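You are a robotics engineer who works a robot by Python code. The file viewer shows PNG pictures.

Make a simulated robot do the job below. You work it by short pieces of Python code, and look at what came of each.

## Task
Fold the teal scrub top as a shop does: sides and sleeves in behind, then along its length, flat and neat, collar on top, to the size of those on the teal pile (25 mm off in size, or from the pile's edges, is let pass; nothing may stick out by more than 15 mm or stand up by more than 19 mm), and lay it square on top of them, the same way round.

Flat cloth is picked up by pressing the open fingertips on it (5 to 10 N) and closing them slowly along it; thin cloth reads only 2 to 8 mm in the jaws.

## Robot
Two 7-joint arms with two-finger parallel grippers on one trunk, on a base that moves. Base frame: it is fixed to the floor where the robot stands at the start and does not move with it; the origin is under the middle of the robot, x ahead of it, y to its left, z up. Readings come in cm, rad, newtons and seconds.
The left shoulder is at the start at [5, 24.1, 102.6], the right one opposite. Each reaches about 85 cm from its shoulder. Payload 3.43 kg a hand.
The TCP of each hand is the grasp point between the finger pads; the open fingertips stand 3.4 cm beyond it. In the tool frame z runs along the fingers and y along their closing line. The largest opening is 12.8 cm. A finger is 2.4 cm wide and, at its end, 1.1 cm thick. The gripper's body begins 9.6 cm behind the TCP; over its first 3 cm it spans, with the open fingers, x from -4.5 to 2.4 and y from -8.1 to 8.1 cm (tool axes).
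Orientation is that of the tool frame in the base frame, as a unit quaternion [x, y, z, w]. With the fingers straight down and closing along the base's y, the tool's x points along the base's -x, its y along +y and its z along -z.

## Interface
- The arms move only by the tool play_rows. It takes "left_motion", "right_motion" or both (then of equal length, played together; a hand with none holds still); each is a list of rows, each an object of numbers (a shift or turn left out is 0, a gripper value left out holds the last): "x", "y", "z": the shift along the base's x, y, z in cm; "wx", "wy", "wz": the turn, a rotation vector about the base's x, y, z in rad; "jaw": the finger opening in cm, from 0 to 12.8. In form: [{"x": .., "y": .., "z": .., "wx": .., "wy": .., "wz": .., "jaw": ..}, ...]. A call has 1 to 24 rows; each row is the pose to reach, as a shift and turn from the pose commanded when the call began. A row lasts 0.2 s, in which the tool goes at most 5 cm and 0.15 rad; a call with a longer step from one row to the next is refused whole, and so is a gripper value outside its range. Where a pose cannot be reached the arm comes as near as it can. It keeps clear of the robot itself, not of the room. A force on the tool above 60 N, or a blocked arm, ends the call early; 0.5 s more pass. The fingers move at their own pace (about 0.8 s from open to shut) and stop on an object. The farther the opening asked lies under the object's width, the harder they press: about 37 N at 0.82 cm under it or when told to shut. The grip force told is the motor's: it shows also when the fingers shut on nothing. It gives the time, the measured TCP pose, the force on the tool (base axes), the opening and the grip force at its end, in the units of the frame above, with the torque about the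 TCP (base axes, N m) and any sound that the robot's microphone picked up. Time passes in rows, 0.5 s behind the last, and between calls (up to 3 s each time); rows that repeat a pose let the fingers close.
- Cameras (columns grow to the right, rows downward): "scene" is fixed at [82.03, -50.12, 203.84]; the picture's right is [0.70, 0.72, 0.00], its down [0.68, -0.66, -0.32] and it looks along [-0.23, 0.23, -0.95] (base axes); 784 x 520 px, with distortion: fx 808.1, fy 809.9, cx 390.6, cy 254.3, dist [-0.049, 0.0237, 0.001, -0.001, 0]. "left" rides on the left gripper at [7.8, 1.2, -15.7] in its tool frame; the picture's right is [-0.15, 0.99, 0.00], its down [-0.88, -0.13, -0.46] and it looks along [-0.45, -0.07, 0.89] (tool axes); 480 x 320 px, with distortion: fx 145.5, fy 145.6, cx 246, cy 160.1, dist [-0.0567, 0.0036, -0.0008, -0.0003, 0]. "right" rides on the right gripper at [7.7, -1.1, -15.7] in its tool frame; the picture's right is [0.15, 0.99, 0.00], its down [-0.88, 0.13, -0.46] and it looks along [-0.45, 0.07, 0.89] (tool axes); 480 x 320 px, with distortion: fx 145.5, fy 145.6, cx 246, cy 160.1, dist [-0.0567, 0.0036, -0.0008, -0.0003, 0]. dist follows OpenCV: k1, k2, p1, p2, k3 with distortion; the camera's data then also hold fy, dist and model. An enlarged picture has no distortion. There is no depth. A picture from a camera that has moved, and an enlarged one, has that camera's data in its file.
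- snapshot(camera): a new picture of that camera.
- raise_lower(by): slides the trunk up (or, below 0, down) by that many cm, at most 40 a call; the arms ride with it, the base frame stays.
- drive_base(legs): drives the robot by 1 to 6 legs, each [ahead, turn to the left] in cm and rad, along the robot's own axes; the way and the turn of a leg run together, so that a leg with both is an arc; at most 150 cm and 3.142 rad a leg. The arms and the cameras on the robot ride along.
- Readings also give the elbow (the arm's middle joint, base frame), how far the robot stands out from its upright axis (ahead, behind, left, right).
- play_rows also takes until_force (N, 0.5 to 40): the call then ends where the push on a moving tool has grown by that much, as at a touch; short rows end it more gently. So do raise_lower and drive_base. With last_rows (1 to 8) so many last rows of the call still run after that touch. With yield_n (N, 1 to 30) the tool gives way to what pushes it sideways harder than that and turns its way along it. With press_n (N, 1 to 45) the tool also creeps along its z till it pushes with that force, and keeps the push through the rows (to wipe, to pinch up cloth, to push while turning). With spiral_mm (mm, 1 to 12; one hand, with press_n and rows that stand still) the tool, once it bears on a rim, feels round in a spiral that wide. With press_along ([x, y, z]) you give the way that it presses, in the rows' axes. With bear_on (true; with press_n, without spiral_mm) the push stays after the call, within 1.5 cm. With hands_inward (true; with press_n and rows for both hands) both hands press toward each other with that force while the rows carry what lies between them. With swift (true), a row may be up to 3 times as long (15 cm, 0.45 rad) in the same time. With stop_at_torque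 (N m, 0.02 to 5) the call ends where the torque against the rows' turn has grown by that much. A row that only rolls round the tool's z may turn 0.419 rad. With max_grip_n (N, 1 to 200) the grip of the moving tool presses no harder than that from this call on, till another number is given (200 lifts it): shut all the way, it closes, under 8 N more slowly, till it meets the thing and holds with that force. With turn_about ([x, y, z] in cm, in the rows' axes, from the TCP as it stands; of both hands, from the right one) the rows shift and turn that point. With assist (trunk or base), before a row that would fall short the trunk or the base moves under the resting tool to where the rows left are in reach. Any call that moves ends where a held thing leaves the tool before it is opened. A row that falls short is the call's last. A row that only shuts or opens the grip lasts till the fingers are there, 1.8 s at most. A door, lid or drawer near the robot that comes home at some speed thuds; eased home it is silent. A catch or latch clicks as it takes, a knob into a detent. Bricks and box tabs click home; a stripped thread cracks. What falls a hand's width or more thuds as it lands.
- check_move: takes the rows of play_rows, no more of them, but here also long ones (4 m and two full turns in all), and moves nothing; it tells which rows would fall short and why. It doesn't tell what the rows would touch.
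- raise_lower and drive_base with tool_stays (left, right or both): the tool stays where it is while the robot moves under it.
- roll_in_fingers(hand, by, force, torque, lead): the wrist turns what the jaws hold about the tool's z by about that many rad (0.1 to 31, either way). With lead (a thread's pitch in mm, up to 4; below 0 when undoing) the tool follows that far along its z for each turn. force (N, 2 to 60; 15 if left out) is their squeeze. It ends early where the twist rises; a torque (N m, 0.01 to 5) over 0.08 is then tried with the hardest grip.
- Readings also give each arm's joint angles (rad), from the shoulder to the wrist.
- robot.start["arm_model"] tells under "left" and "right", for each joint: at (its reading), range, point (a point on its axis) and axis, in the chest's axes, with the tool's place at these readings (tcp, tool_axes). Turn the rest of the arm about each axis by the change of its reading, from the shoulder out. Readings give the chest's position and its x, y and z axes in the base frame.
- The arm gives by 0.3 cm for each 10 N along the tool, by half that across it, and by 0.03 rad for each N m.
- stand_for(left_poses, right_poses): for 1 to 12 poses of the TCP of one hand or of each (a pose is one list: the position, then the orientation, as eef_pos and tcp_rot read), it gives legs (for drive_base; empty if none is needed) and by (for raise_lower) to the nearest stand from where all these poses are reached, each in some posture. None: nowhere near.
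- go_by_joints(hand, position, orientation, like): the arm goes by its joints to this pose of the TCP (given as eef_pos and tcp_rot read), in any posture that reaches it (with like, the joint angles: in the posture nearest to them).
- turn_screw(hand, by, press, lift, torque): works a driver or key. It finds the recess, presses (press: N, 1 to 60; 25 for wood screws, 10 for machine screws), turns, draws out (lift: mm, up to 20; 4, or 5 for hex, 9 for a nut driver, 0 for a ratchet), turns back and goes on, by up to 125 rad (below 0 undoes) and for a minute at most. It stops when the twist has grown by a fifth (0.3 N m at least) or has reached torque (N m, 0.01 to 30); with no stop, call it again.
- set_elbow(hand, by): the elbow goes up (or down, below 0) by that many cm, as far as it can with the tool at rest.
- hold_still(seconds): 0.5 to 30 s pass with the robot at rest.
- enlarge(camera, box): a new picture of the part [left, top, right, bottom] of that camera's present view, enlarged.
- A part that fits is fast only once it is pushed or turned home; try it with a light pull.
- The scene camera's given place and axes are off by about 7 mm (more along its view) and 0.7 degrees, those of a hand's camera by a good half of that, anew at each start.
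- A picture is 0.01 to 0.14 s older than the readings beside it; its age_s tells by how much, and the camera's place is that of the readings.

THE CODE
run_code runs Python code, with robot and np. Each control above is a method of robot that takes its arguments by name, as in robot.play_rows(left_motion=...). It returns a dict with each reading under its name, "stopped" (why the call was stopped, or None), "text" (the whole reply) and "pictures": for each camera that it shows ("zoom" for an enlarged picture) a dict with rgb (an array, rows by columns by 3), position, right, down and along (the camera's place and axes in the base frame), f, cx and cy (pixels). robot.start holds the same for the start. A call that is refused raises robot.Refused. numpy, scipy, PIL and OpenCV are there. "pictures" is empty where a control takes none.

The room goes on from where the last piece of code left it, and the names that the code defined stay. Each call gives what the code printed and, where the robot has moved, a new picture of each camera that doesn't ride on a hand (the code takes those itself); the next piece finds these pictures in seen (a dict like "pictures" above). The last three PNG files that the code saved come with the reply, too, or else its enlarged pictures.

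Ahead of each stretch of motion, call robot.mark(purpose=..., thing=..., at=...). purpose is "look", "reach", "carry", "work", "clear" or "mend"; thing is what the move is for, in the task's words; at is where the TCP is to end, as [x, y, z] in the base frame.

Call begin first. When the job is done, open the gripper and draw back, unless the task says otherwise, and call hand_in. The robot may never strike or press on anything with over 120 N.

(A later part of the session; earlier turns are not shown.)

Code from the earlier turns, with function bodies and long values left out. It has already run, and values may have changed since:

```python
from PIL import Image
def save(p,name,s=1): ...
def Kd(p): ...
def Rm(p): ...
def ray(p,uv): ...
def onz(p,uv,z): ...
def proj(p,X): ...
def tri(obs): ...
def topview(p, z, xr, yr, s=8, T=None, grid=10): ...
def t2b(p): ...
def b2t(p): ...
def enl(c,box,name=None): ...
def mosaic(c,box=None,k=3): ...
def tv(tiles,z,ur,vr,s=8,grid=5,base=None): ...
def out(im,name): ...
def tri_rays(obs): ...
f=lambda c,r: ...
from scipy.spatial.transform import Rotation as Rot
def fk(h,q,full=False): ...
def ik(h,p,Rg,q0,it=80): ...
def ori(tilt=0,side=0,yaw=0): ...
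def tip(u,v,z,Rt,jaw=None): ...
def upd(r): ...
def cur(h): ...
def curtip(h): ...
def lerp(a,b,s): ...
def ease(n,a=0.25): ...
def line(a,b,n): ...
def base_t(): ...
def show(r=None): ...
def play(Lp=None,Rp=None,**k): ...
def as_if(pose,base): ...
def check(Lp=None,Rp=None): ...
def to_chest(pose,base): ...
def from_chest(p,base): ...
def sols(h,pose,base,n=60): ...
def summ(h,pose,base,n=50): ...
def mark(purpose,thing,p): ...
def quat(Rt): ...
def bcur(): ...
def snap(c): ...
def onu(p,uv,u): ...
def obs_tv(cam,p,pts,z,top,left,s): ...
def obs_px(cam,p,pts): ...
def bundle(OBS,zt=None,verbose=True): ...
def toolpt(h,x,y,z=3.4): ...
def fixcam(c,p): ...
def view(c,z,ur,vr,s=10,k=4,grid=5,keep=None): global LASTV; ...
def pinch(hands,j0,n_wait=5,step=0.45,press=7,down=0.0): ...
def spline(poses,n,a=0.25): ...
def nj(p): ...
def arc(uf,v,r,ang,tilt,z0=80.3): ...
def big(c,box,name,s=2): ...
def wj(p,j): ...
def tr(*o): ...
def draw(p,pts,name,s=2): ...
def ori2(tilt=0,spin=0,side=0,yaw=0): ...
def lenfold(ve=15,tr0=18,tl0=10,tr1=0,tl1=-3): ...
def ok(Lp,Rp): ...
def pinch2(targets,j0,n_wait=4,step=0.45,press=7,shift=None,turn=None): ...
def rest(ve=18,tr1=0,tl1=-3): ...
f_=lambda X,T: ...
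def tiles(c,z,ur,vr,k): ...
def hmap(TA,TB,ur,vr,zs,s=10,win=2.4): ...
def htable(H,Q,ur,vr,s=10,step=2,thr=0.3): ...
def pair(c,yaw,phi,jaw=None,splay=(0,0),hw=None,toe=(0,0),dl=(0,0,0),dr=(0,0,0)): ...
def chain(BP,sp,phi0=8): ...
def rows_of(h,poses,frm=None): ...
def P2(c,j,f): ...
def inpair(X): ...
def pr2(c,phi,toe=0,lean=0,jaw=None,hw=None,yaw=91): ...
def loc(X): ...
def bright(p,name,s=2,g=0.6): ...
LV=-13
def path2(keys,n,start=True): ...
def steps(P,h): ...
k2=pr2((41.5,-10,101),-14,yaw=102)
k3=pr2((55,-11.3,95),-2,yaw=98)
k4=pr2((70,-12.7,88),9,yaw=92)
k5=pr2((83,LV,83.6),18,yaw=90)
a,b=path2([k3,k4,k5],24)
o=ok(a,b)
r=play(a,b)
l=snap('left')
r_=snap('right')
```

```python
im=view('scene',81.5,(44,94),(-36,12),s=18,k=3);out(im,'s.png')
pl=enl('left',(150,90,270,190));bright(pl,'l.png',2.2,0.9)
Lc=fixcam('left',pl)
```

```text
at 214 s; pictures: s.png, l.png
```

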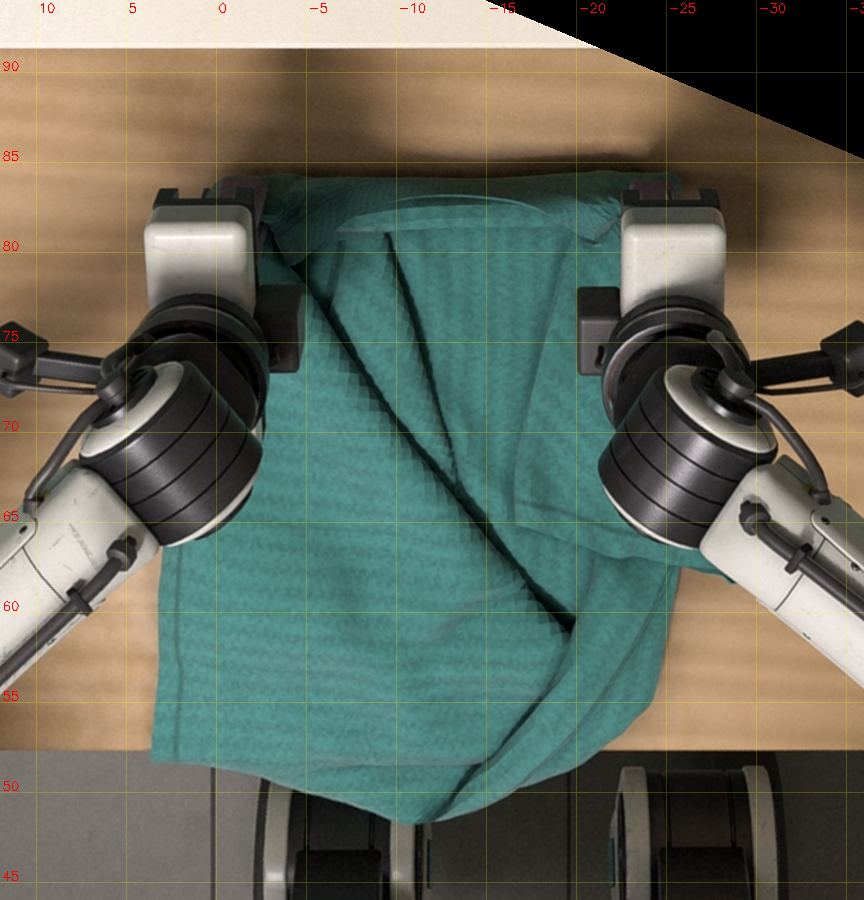

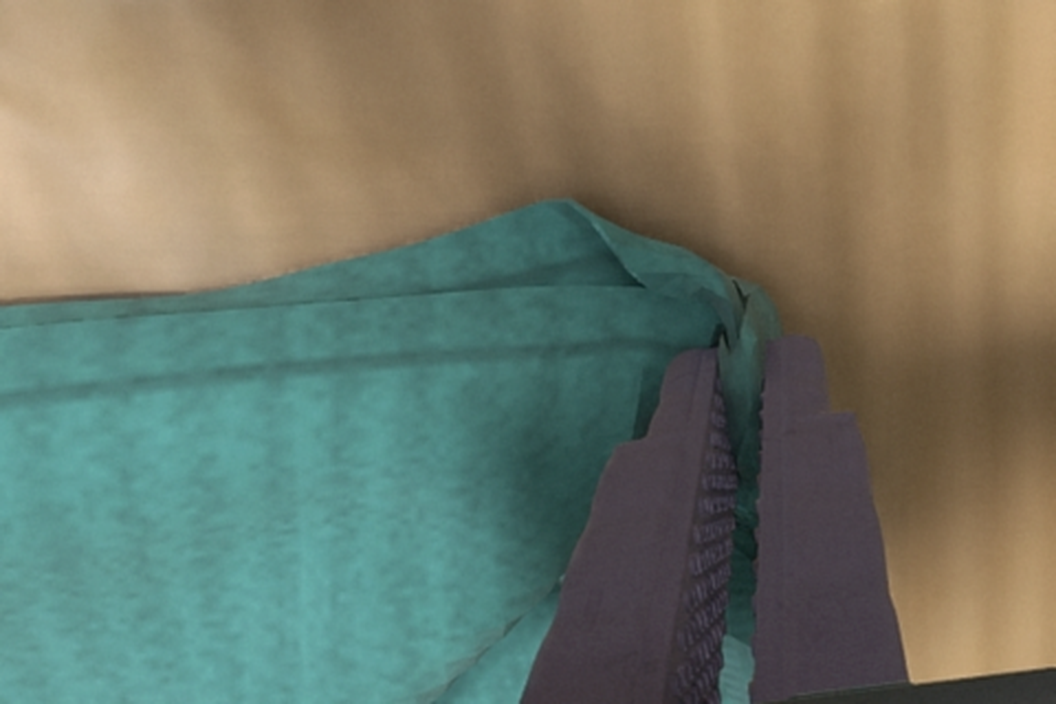

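```python
def near_pose(h,u,v,z,phi,jaw,yaw=90,lean=0):
    """pose such that the inner edge of the NEAR (robot-side) fingertip is at u,v,z"""
    Rt=ori2(lean,-180 if h=='left' else 0,-phi,yaw)
    y=Rt[:,1]*np.sign(Rt[:2,1]@np.array([np.sin(np.radians(yaw)),-np.cos(np.radians(yaw))]))
    t=np.array([u,v,z])+y*jaw/2
    return tip(*t,Rt,jaw)
v0=-1.8
P=[near_pose('left',82.6,v0,83.5,18,j) for j in (1.8,2.6,3,3)]
P+=[near_pose('left',u,v0,z,18,3) for u,z in [(83.1,83.1),(84.1,82.7),(85.3,82.25),(86.6,81.85),(88,81.55),(89.3,81.5),(90.3,82.3)]]
end=tip(76,2,97,ori2(0,-180,0,90),4)
P+=spline([P[-1],tip(89,-1,88,ori2(0,-180,-14,90),3.3),end],9,a=0.2)
print(steps(P,'left'),ok(P,None))
mark('mend','teal scrub top',(76,2,100))
r=play(P,None);show(r)
im=view('scene',81.5,(44,94),(-36,12),s=18,k=3);out(im,'s.png')
l=snap('left');bright(l,'l.png',2,0.9)
```

```text
(np.float64(4.66), np.float64(0.074)) ok
stopped: None
left tip [76.    1.99 97.02] dir [ 0.01 -0.   -1.  ] jaw 3.81 grip 0.0 F [ 1.6 -0.7 -0.4] elb [ 52.  21. 124.] q [ 1.83  0.51 -1.77  1.28  1.8  -1.56 -0.84]
right tip [ 82.91 -24.19  83.67] dir [ 0.31 -0.   -0.95] jaw 0.54 grip 26.3 F [-0.9 -0.1 -0.2] elb [ 56. -45. 120.] q [ 1.71  0.19 -2.09  1.21  1.6  -1.   -0.52]
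base [ 20.28 -16.93   0.12] chest z 116.96 t 218.7
at 219 s; pictures: scene, s.png, l.png
```

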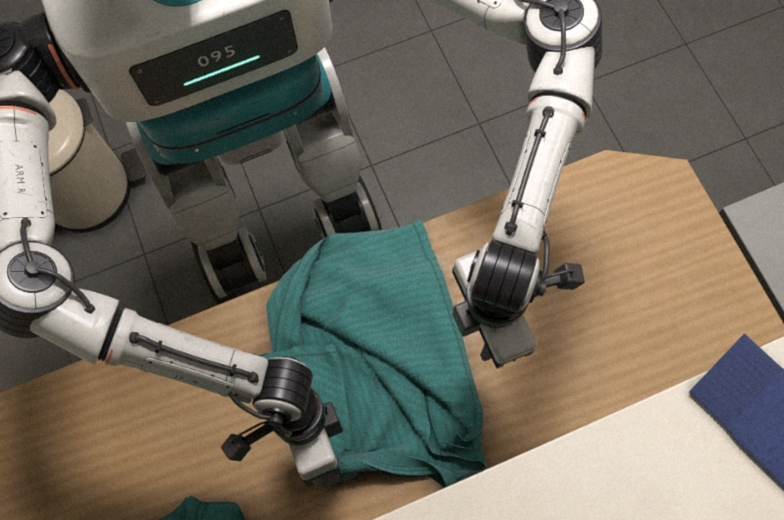

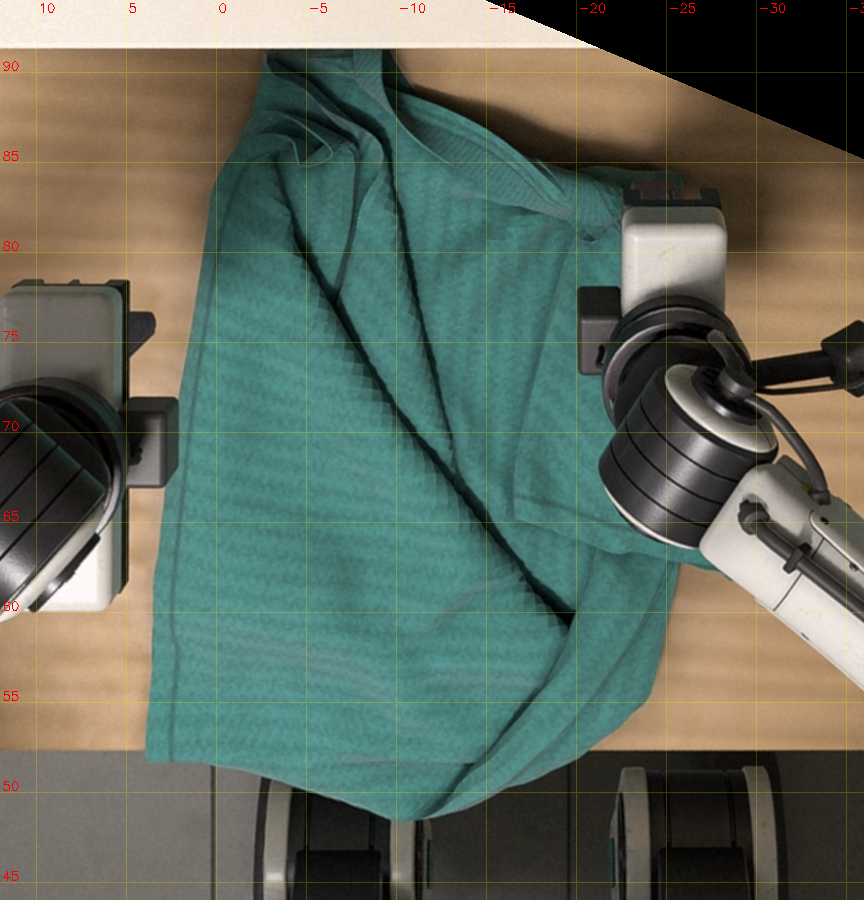

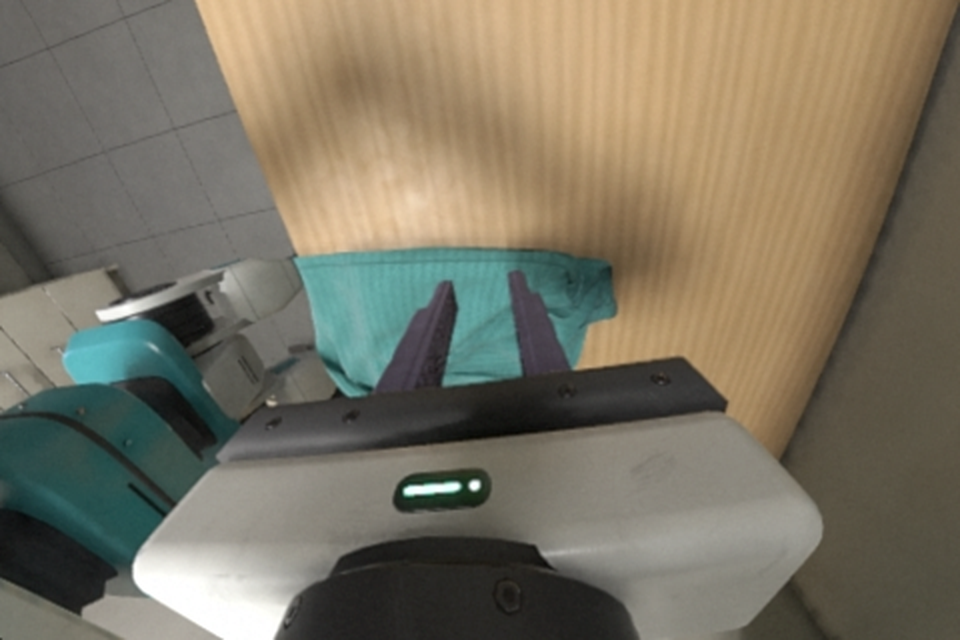

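```python
ur,vr=(50,92),(-22,6)
TS=tiles('scene',82,ur,vr,4);TL=tiles('left',82,ur,vr,3)
H,Q=hmap(TS,TL,ur,vr,np.arange(80,86.1,0.2))
htable(H,Q,ur,vr)
im=view('scene',82,(72,92),(-16,6),s=42,k=3,grid=2);out(im,'s.png')
pl=enl('left',(250,110,330,190));bright(pl,'l.png',2.2,0.9)
```

```text
5    3    1   -1   -3   -5   -7   -9  -11  -13  -15  -17  -19  -21
   91  0.2  0.0  0.0    .  1.8  1.6  6.0  3.4  3.0  2.6  2.2    .    .  5.6
   89  0.0  0.0  0.0  6.0  2.2    .    .    .    .  3.8  0.6    .    .    .
   87  0.0  0.0  0.0  0.4  2.4    .    .  4.6  2.2    .    .    .    .    .
   85  0.0  0.0  1.0    .  2.6  2.8    .    .    .    .    .    .    .    .
   83  0.0  0.0  1.6  3.4  2.6  2.4  2.6    .    .    .    .    .    .    .
   81  0.0  0.0  1.4  3.4    .    .    .    .    .    .    .    .    .    .
   79    .  0.0  1.2  3.4    .    .    .    .    .    .    .    .    .    .
   77    .    .  1.0  3.4    .    .  2.8    .    .    .    .    .    .    .
   75    .    .  0.8  3.4  3.2  2.8  2.8  3.0  2.2  2.2  0.6  1.2    .    .
   73    .    .    .  3.2  2.8    .  3.0  3.0    .  2.0  0.4  1.0    .    .
   71    .  6.0    .    .  1.8  4.0    .    .  2.8    .    .  1.0  6.0  6.0
   69    .  1.8  1.4    .    .    .    .    .    .    .    .    .    .  6.0
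   67    .  1.4  1.2  3.6  1.0    .    .    .    .    .    .    .    .    .
   65    .  1.0  3.0  3.8  5.4    .    .    .    .    .    .    .    .    .
   63  6.0  6.0  3.0  3.8  5.0  4.8    .    .    .    .    .    .    .    .
   61    .  1.0  2.6  3.8  4.0  4.0  3.8    .    .    .    .    .    .    .
   59  0.6  0.6    .  3.4  5.2  3.8  4.2  3.4    .    .    .    .    .    .
   57  0.4  0.6  1.2  5.0  5.0  5.6    .  3.2  2.6    .    .    .    .    .
   55  0.2  0.6  0.8  0.8  1.0  1.2  1.8    .  4.8    .  1.4  1.4    .    .
   53  0.4  0.6  0.8  0.8  0.6  0.8  0.8  1.0    .    .  1.6  1.6    .    .
   51  4.2  4.4  5.4  0.2  0.2  0.4  0.4    .    .    .  2.4  2.4  5.2    .
at 219 s; pictures: s.png, l.png
```

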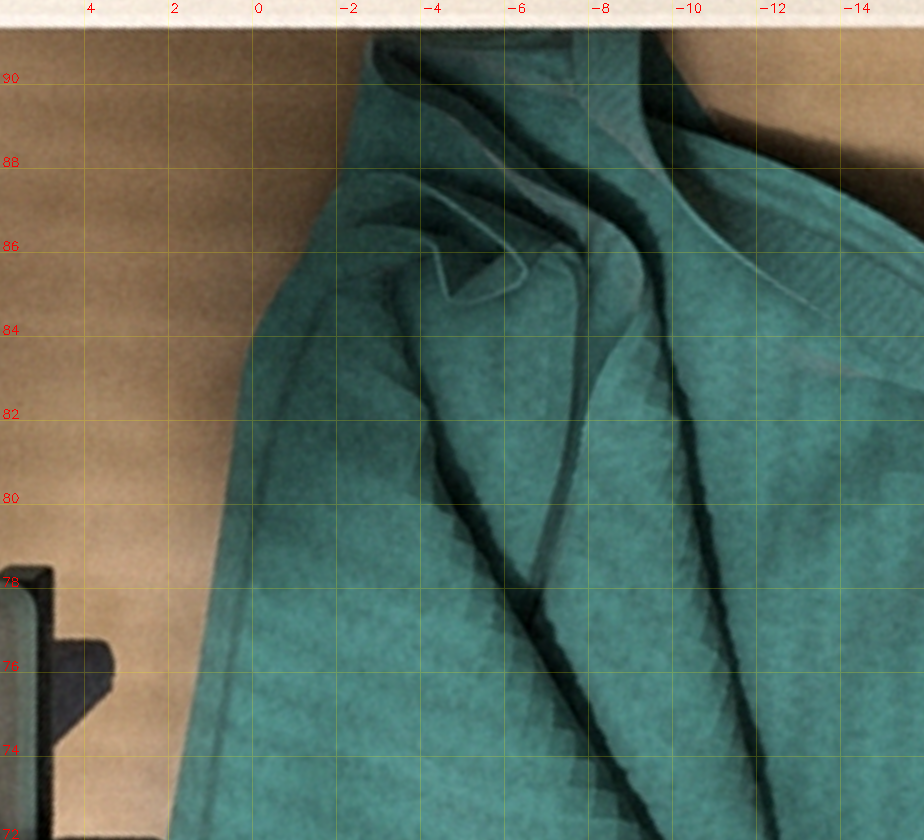

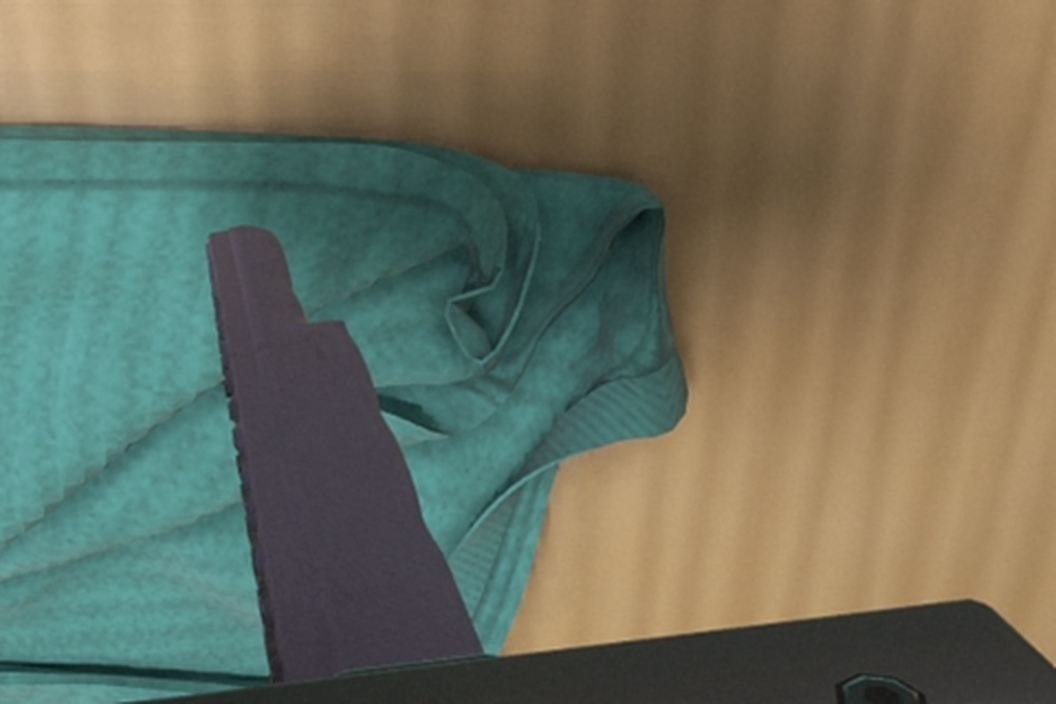

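```python
ang=-55
n=np.array([np.cos(np.radians(ang)),np.sin(np.radians(ang)),0])
G=np.array([78.5,-6,0]);inner=G-3.2*n
def gp(z,j): return tip(*(inner+n*j/2+[0,0,z]),ori2(0,-180,0,90+ang),j)
P=spline([cur('left'),gp(88,4.9),gp(82.35,4.9)],10)
P+=[gp(82.35,j) for j in (4.2,3.5,2.8,2.1,1.4,0.7,0,0,0)]
print(steps(P,'left'),ok(P,None))
mark('mend','teal scrub top',inner+[0,0,85.7])
r=play(P,None);show(r)
l=snap('left');bright(l,'l.png',2,0.9)
pl=enl('left',(180,90,300,190));bright(pl,'l2.png',2.2,0.9)
```

```text
(np.float64(3.51), np.float64(0.315)) ok
Traceback (most recent call last):
  File "code105", line 9, in <module>
    r=play(P,None);show(r)
  File "code8", line 46, in play
    return upd(robot.play_rows(**a,**k))
               ~~~~~~~~~~~~~~~^^^^^^^^^
Refused: row 2 steps farther than a row can; nothing moved
at 219 s; pictures: scene
```

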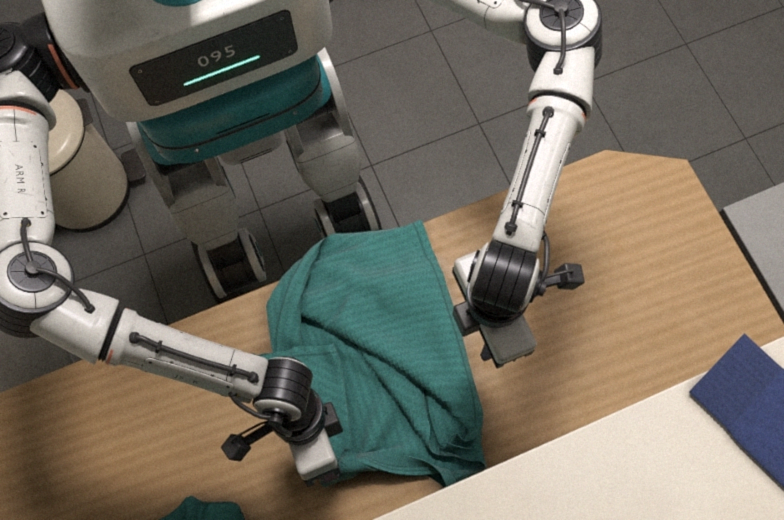

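```python
def auto(h,keys,frm=None,vmax=4.0,wmax=0.125,nmin=2,a=0.25):
    """smooth path with the fewest rows that keeps the step limits"""
    s=frm or cur(h)
    for n_ in range(nmin,40):
        P=spline([s]+keys,n_,a);Q=[s]+P
        d=max(np.linalg.norm(Q[i+1][0]-Q[i][0]) for i in range(n_));w=max(np.linalg.norm(Rot.from_matrix(Q[i+1][1]@Q[i][1].T).as_rotvec()) for i in range(n_))
        if d<=vmax and w<=wmax: return P
P=auto('left',[gp(86,4.9)],wmax=0.14)
P+=[gp(84.2,4.9),gp(82.8,4.9),gp(82.35,4.9)]
P+=[gp(82.35,j) for j in (4.2,3.5,2.8,2.1,1.4,0.7,0,0,0)]
print(len(P),steps(P,'left'),ok(P,None))
r=play(P,None);show(r)
l=snap('left');bright(l,'l.png',2,0.9)
pl=enl('left',(180,90,300,190));bright(pl,'l2.png',2.2,0.9)
```

```text
22 (np.float64(1.8), np.float64(0.126)) ok
stopped: None
left tip [76.64 -3.33 82.32] dir [-0. -0. -1.] jaw 0.24 grip 37.2 F [-0.3 -1.5  0.5] elb [ 55.  16. 116.] q [ 1.56  0.35 -1.81  1.16  1.66 -1.35 -1.73]
right tip [ 82.91 -24.17  83.68] dir [ 0.31 -0.   -0.95] jaw 0.54 grip 25.8 F [-1.  -0.2  0. ] elb [ 56. -45. 120.] q [ 1.72  0.19 -2.09  1.21  1.6  -1.   -0.52]
base [ 20.28 -16.93   0.12] chest z 116.8 t 223.3
at 223 s; pictures: scene, l.png, l2.png
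```

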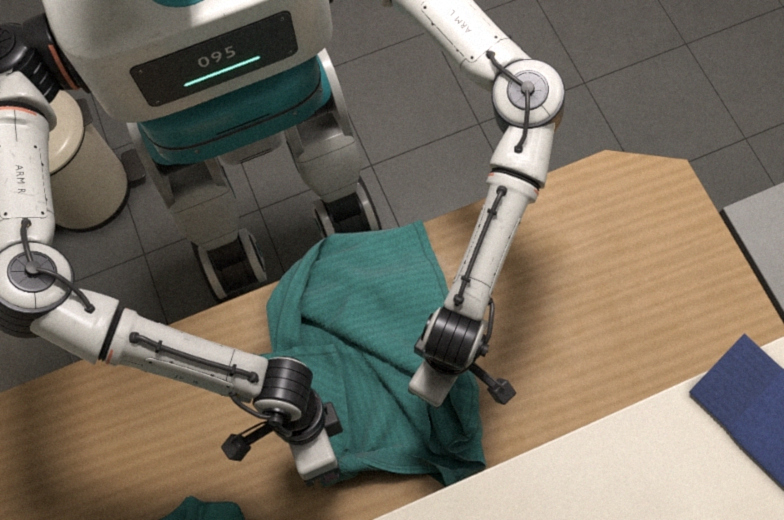

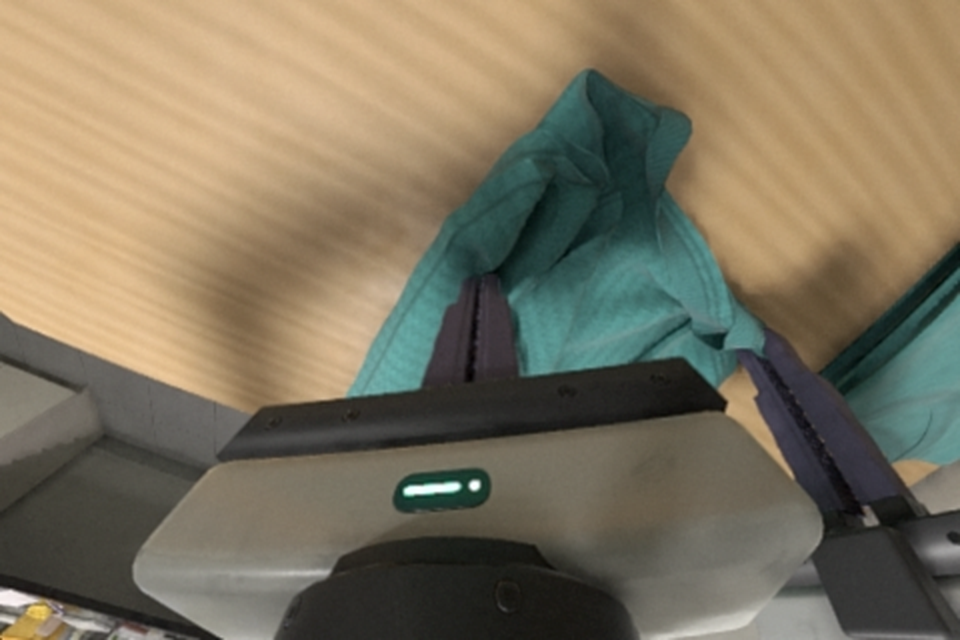

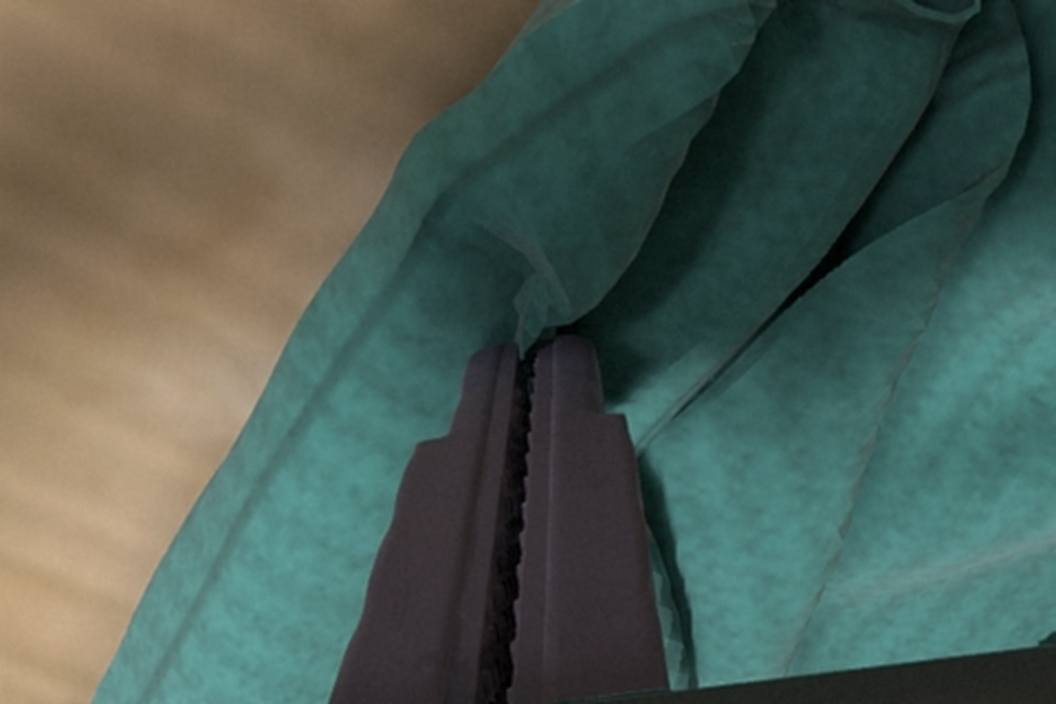

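```python
Rl=ori2(0,-180,0,90+ang)
P=auto('left',[tip(75,-2.5,88,Rl),tip(68,0,96,ori2(0,-180,0,50))],frm=nj(cur('left')),vmax=2.6)
print(len(P),ok(P,None))
mark('mend','teal scrub top',(45,2,92))
r=play(P,None);show(r)
l=snap('left');bright(l,'l.png',2,0.9)
im=view('scene',81.5,(44,94),(-36,12),s=18,k=3);out(im,'s.png')
```

```text
12 ok
stopped: None
left tip [ 6.798e+01 -6.000e-02  9.602e+01] dir [ 0.  0. -1.] jaw 0.24 grip 36.5 F [ 0.1 -1.   0.1] elb [ 50.  24. 124.] q [ 1.84  0.64 -1.74  1.68  1.78 -1.54 -1.26]
right tip [ 82.91 -24.17  83.67] dir [ 0.31 -0.   -0.95] jaw 0.54 grip 26.6 F [-1.1  0.2  0.1] elb [ 56. -45. 120.] q [ 1.71  0.19 -2.09  1.21  1.6  -1.   -0.52]
base [ 20.28 -16.93   0.12] chest z 117.0 t 226.1
at 227 s; pictures: scene, l.png, s.png
```

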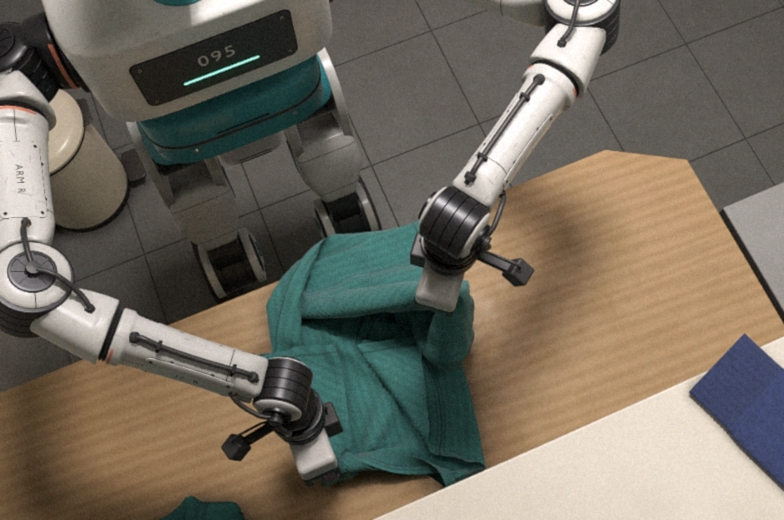

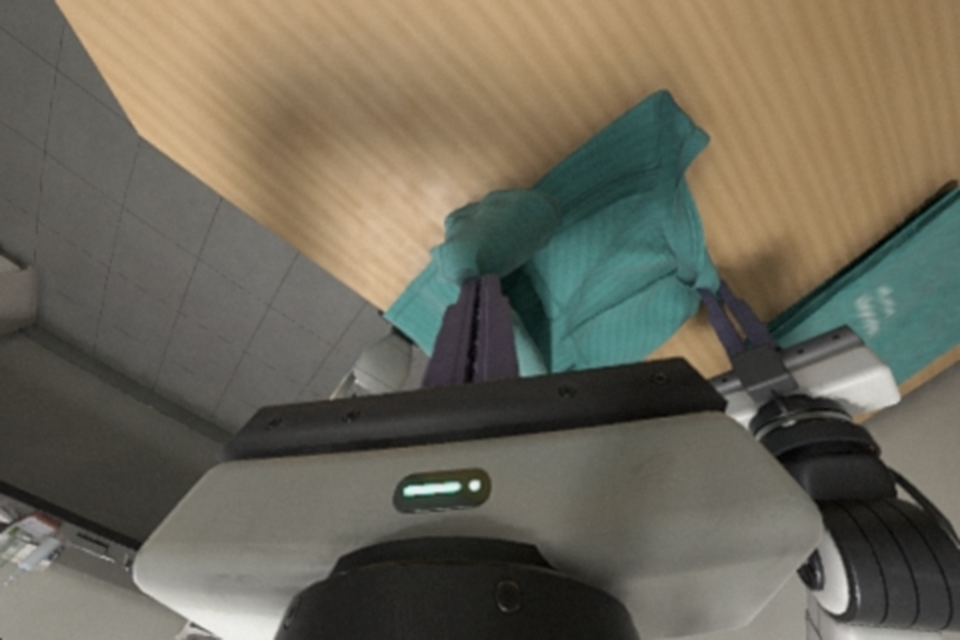

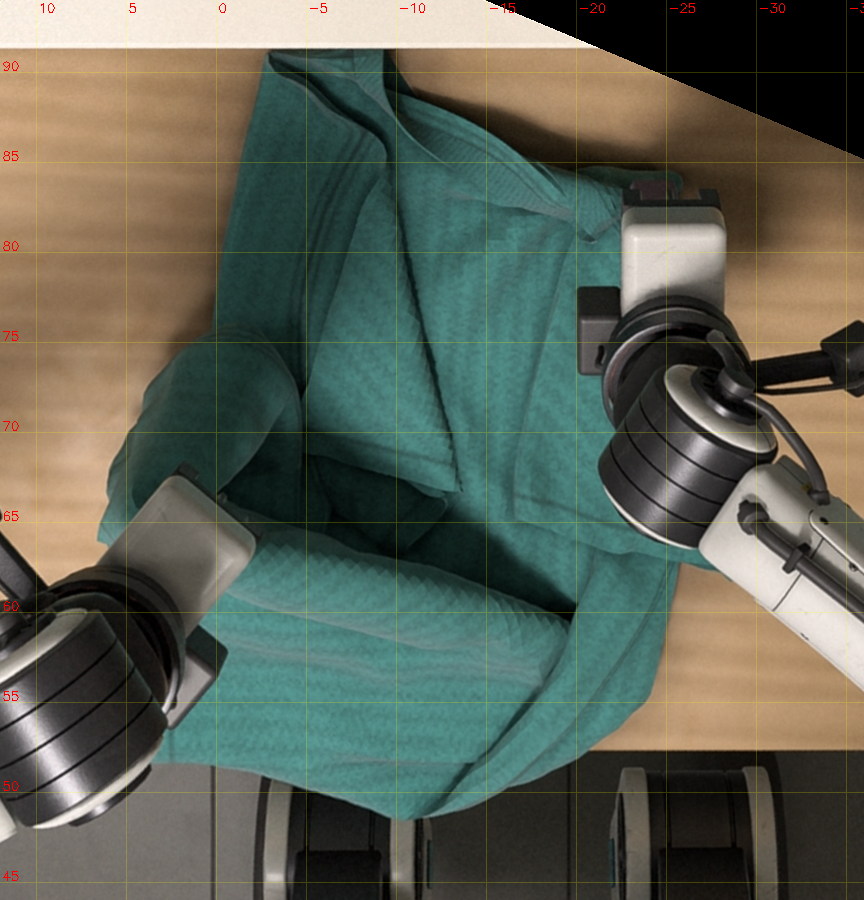

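```python
P=auto('left',[tip(54,1,102,ori2(0,-180,0,65)),tip(41.5,2,98,ori2(0,-180,12,85)),tip(41,2,86,ori2(0,-180,12,90))],frm=nj(cur('left')),vmax=3.2)
print(len(P),ok(P,None))
assert ok(P,None)=='ok'
r=play(P,None);show(r)
l=snap('left');bright(l,'l.png',2,0.9)
im=view('scene',81.5,(34,94),(-36,16),s=15,k=3);out(im,'s.png')
```

```text
20 l:row 16, 17, 18 (row 16: joint 4 at its end; short by 2.4
Traceback (most recent call last):
  File "code108", line 3, in <module>
    assert ok(P,None)=='ok'
           ^^^^^^^^^^^^^^^^
AssertionError
at 227 s; pictures: scene
```

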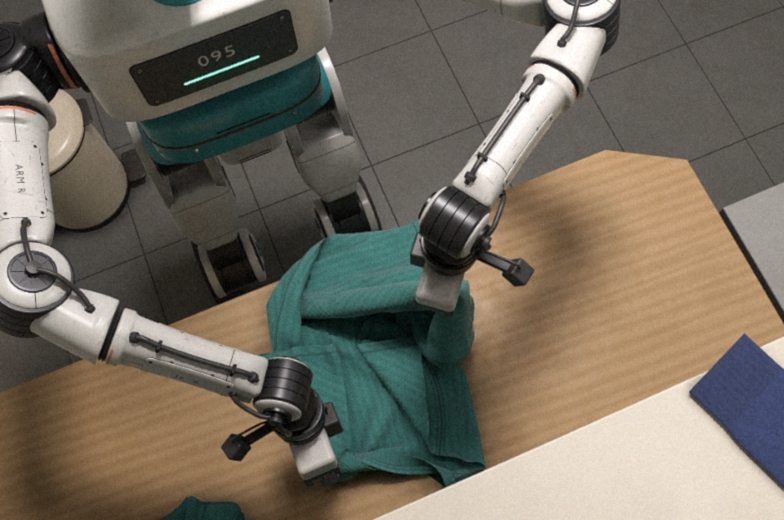

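```python
for ph,uu in [(20,41.5),(24,41),(24,42.5),(28,42)]:
    P=auto('left',[tip(54,1,102,ori2(0,-180,6,65)),tip(uu+0.5,1,98,ori2(0,-180,ph-2,85)),tip(uu,1,88,ori2(0,-180,ph,90))],frm=nj(cur('left')),vmax=3.2)
    o=ok(P,None);print(len(P),o)
    if o=='ok':break
assert o=='ok'
r=play(P,None);show(r)
l=snap('left');bright(l,'l.png',2,0.9)
im=view('scene',81.5,(34,94),(-36,16),s=15,k=3);out(im,'s.png')
```

```text
19 ok
stopped: None
left tip [41.47  1.04 87.98] dir [-0.34  0.   -0.94] jaw 0.24 grip 36.9 F [ 0.6 -0.3  1.5] elb [ 46.  30. 121.] q [ 1.81  0.86 -1.98  2.38  1.88 -1.35 -0.18]
right tip [ 82.91 -24.16  83.68] dir [ 0.31 -0.   -0.95] jaw 0.54 grip 26.2 F [-2.4  0.1  0.8] elb [ 56. -45. 120.] q [ 1.71  0.19 -2.09  1.21  1.6  -1.   -0.52]
base [ 20.28 -16.93   0.12] chest z 116.93 t 230.6
at 232 s; pictures: scene, l.png, s.png
```

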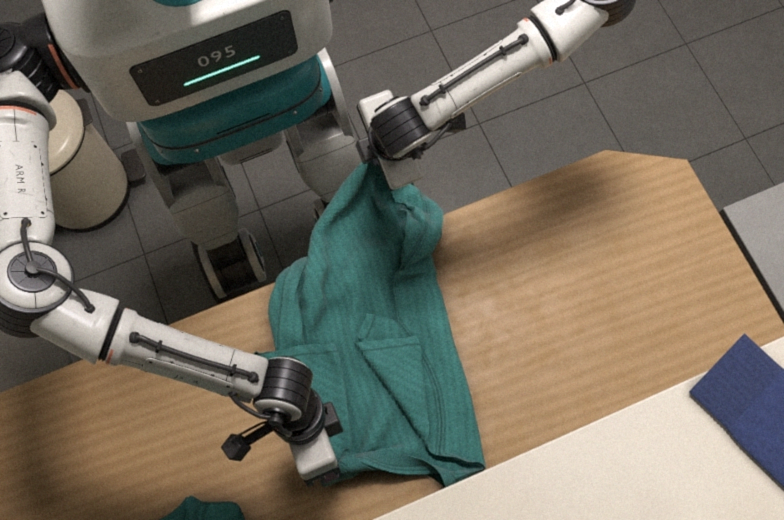

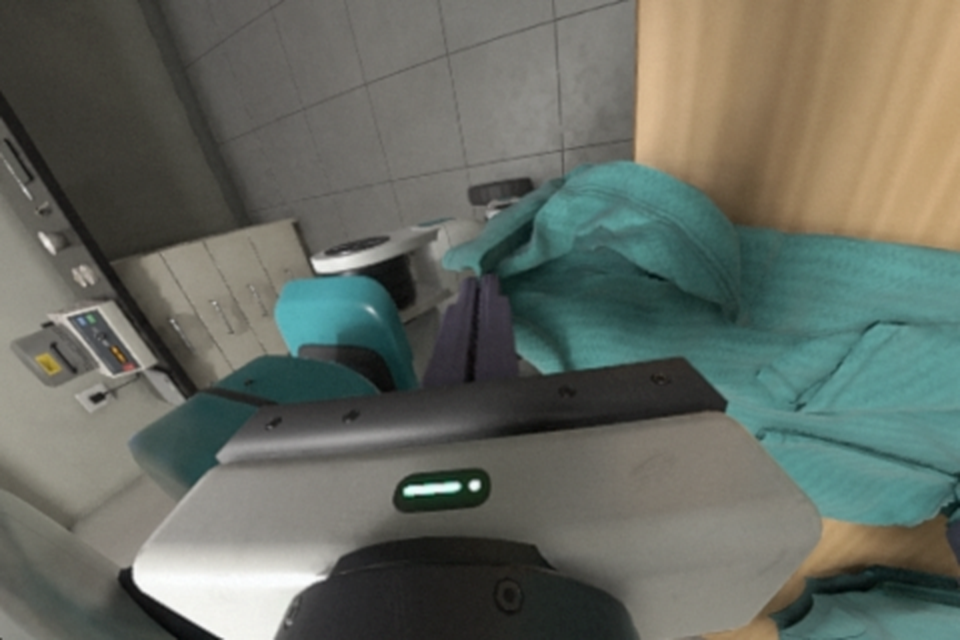

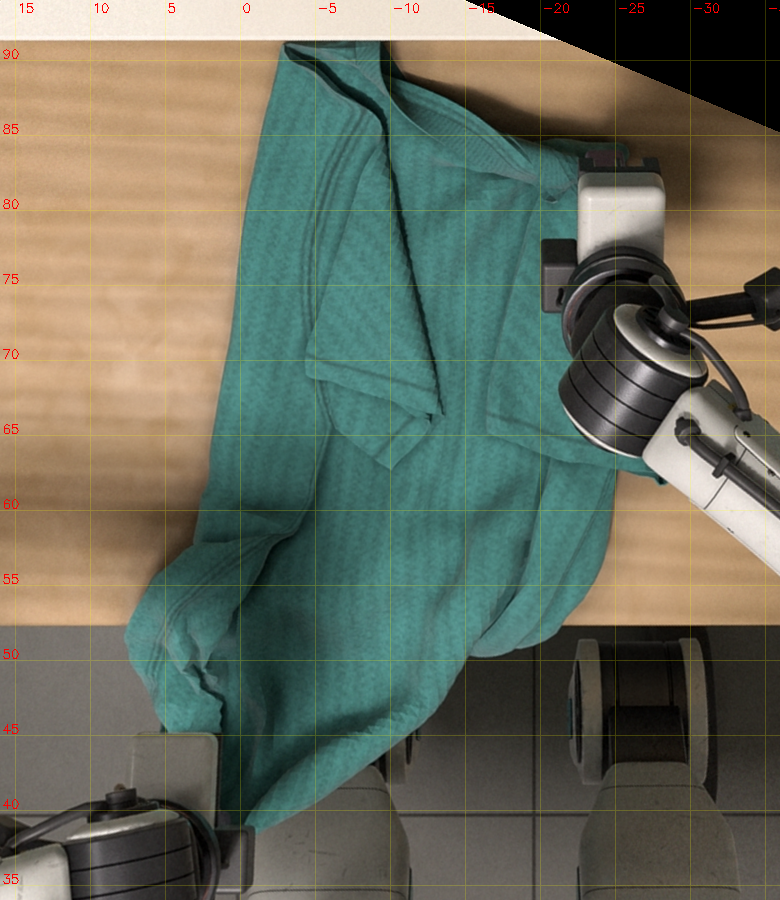

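```python
c=cur('left')
P=[wj(c,j) for j in (2,4,4)]
P+=auto('left',[tip(46,5,96,ori2(0,-180,12,90),4),tip(60,8,100,ori2(0,-180,0,90),4)],frm=wj(c,4),vmax=3.5)
print(len(P),ok(P,None))
mark('mend','teal scrub top',(60,8,103))
r=play(P,None);show(r)
l=snap('left');bright(l,'l.png',2,0.9)
im=view('scene',81.5,(34,94),(-36,16),s=15,k=3);out(im,'s.png')
```

```text
15 ok
stopped: None
left tip [60.1   8.02 99.99] dir [-0.01 -0.   -1.  ] jaw 4.04 grip 0.0 F [-0.1 -1.4  0.4] elb [ 42.  32. 125.] q [ 2.05  0.98 -1.81  1.99  1.88 -1.61 -0.59]
right tip [ 82.92 -24.15  83.68] dir [ 0.31 -0.   -0.95] jaw 0.54 grip 26.0 F [-1.9 -0.3  0.4] elb [ 56. -45. 120.] q [ 1.71  0.19 -2.09  1.21  1.6  -1.   -0.52]
base [ 20.28 -16.93   0.12] chest z 116.96 t 235.3
at 236 s; pictures: scene, l.png, s.png
```

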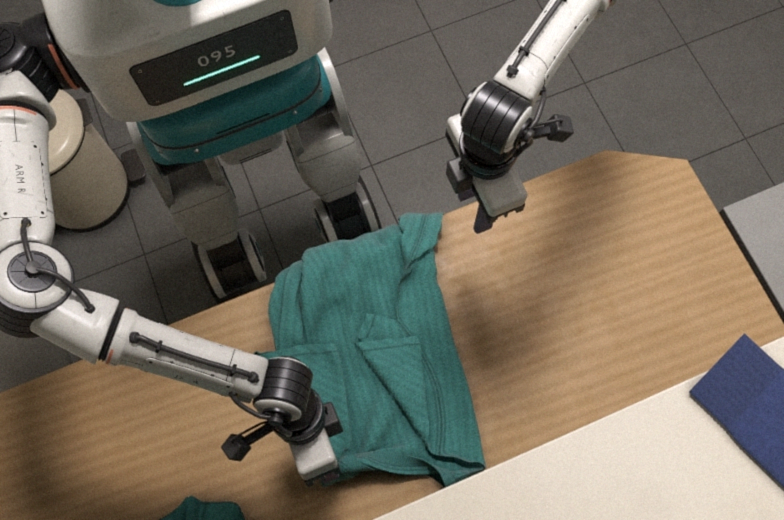

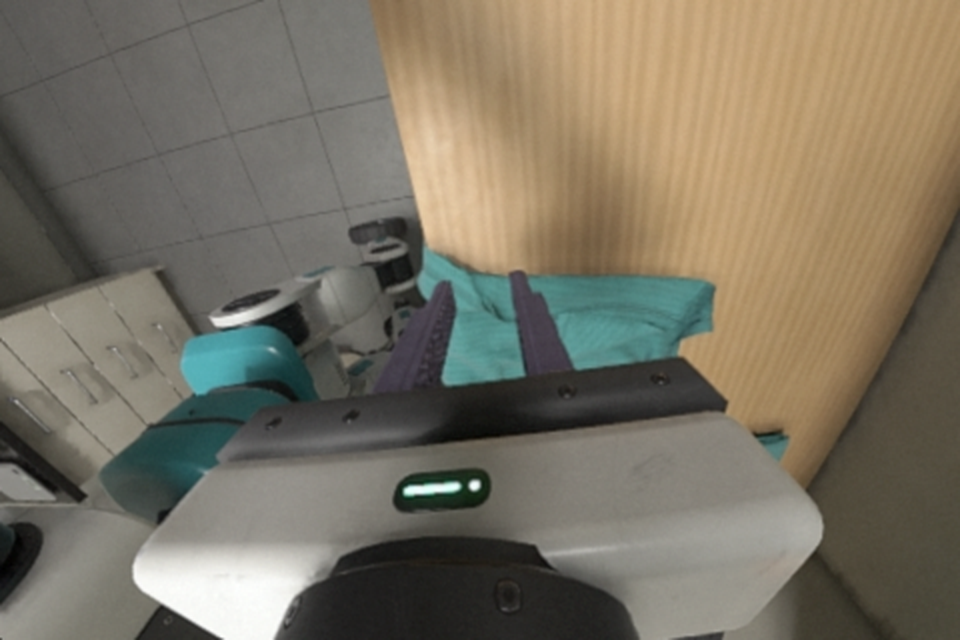

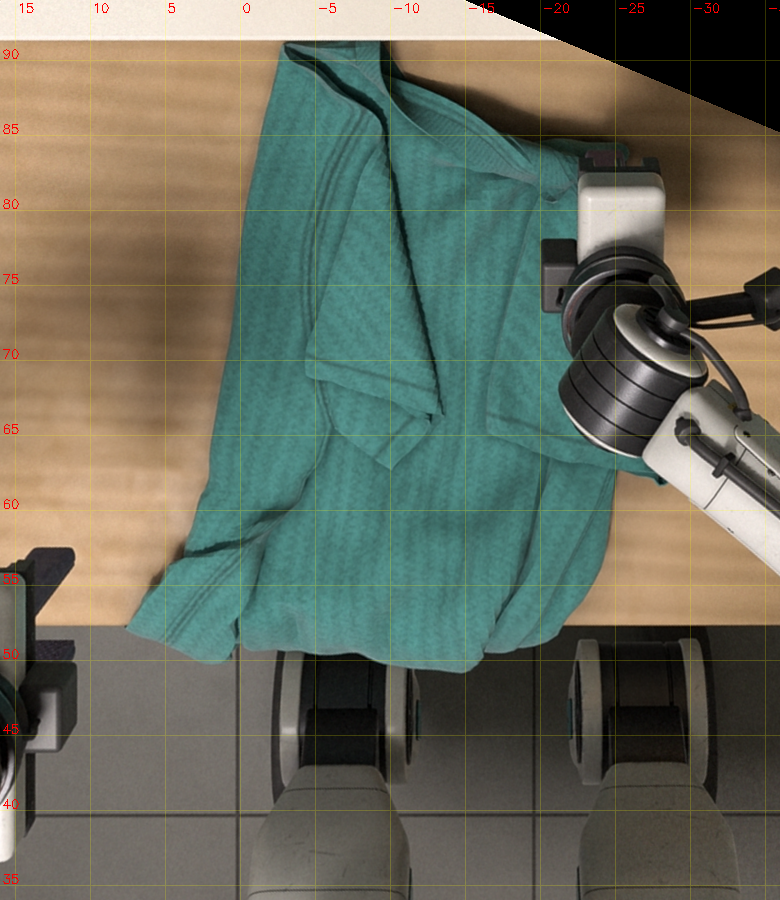

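```python
def vb(c,z,ur,vr,name,s=25,k=4,grid=5,con=1.6):
    im=view(c,z,ur,vr,s=s,k=k,grid=grid);im=np.asarray(im).astype(float)
    m=np.median(im.reshape(-1,3),0);im=np.clip((im-m)*con+m*1.15,0,255).astype(np.uint8);Image.fromarray(im).save(name)
vb('scene',81.5,(47,72),(-30,10),'s.png',s=27,k=4,con=2.0)
vb('scene',81.5,(62,92),(-24,6),'s2.png',s=30,k=4,con=2.0)
pl=enl('left',(195,110,365,200));bright(pl,'l.png',2.2,0.9)
```

```text
at 236 s; pictures: s.png, s2.png, l.png
```

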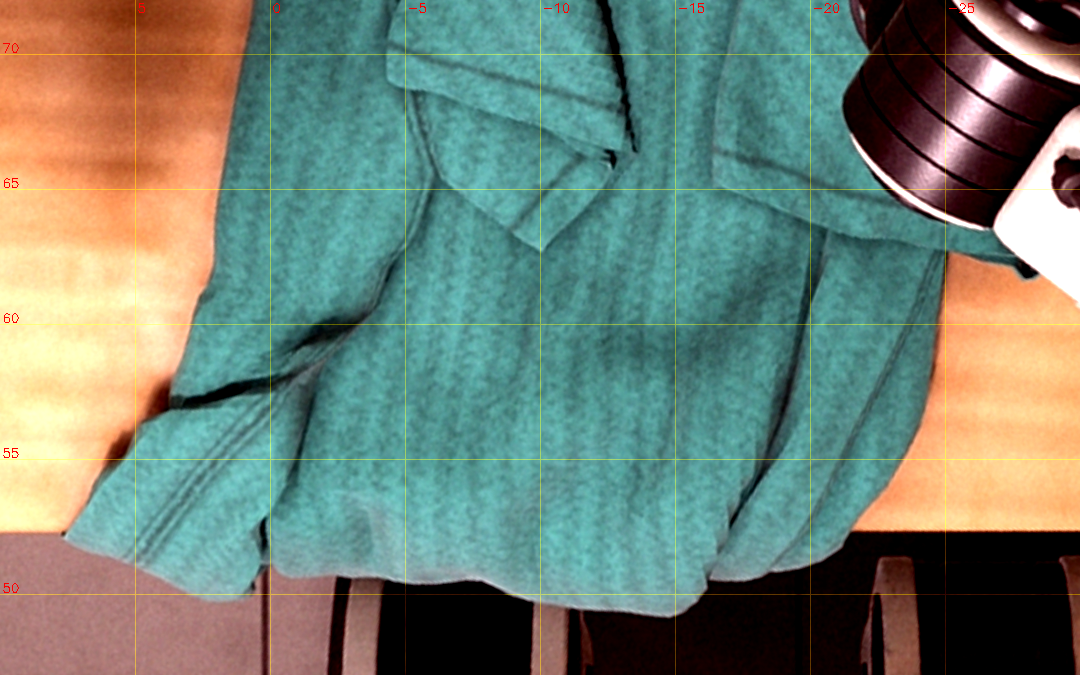

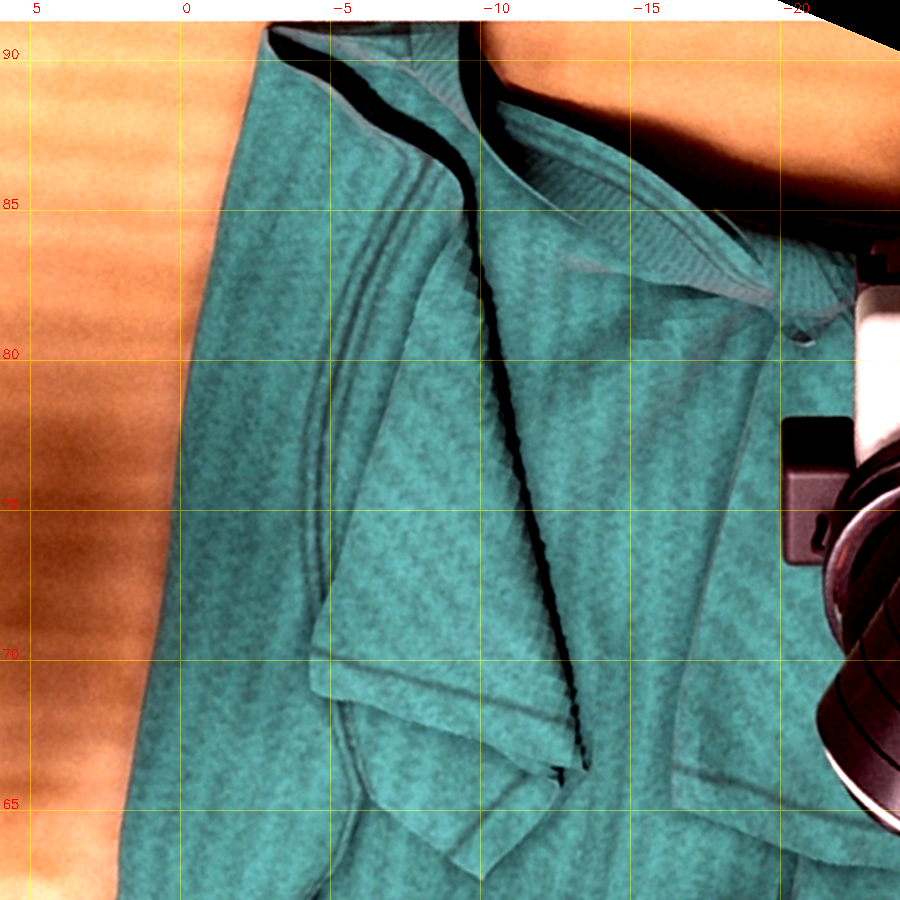

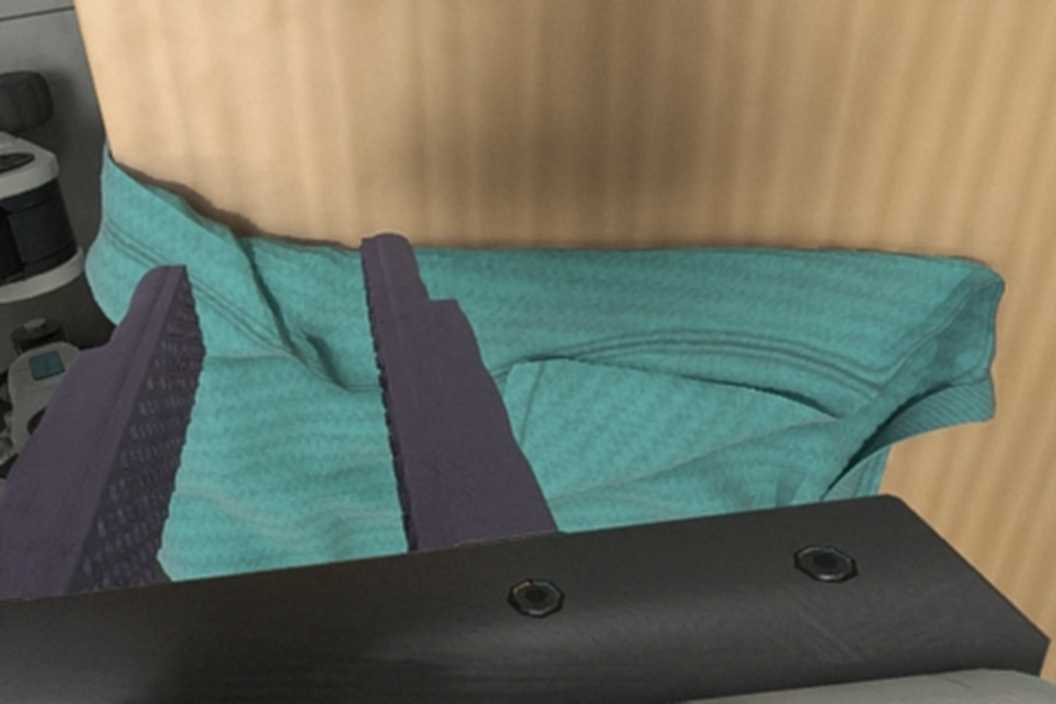

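```python
mark('mend','teal scrub top',(73,8,103))
r=upd(robot.drive_base(legs=[[13,0]],tool_stays='right'));show(r)
l=snap('left');bright(l,'l.png',2,0.9)
im=view('left',81,(76,100),(-16,6),s=35,grid=2);out(im,'l2.png')
for nm,p in [('pinch',tip(89.5,-5,80.5,ori2(0,-180,0,82)))]:print(ok([p],None))
```

```text
stopped: None
left tip [73.32  7.89 99.95] dir [-0.01 -0.   -1.  ] jaw 4.04 grip 0.2 F [ 0.2 -0.8  0.3] elb [ 55.  32. 125.] q [ 2.05  0.98 -1.81  2.    1.88 -1.61 -0.59]
right tip [ 83.05 -24.4   83.63] dir [ 0.31 -0.01 -0.95] jaw 0.54 grip 25.9 F [-1.2  0.1  0.2] elb [ 67. -49. 124.] q [ 1.85  0.33 -2.15  1.82  1.37 -1.01 -0.01]
base [ 33.16 -17.03  -0.11] chest z 116.97 t 238.9
ok
at 239 s; pictures: scene, l.png, l2.png
```

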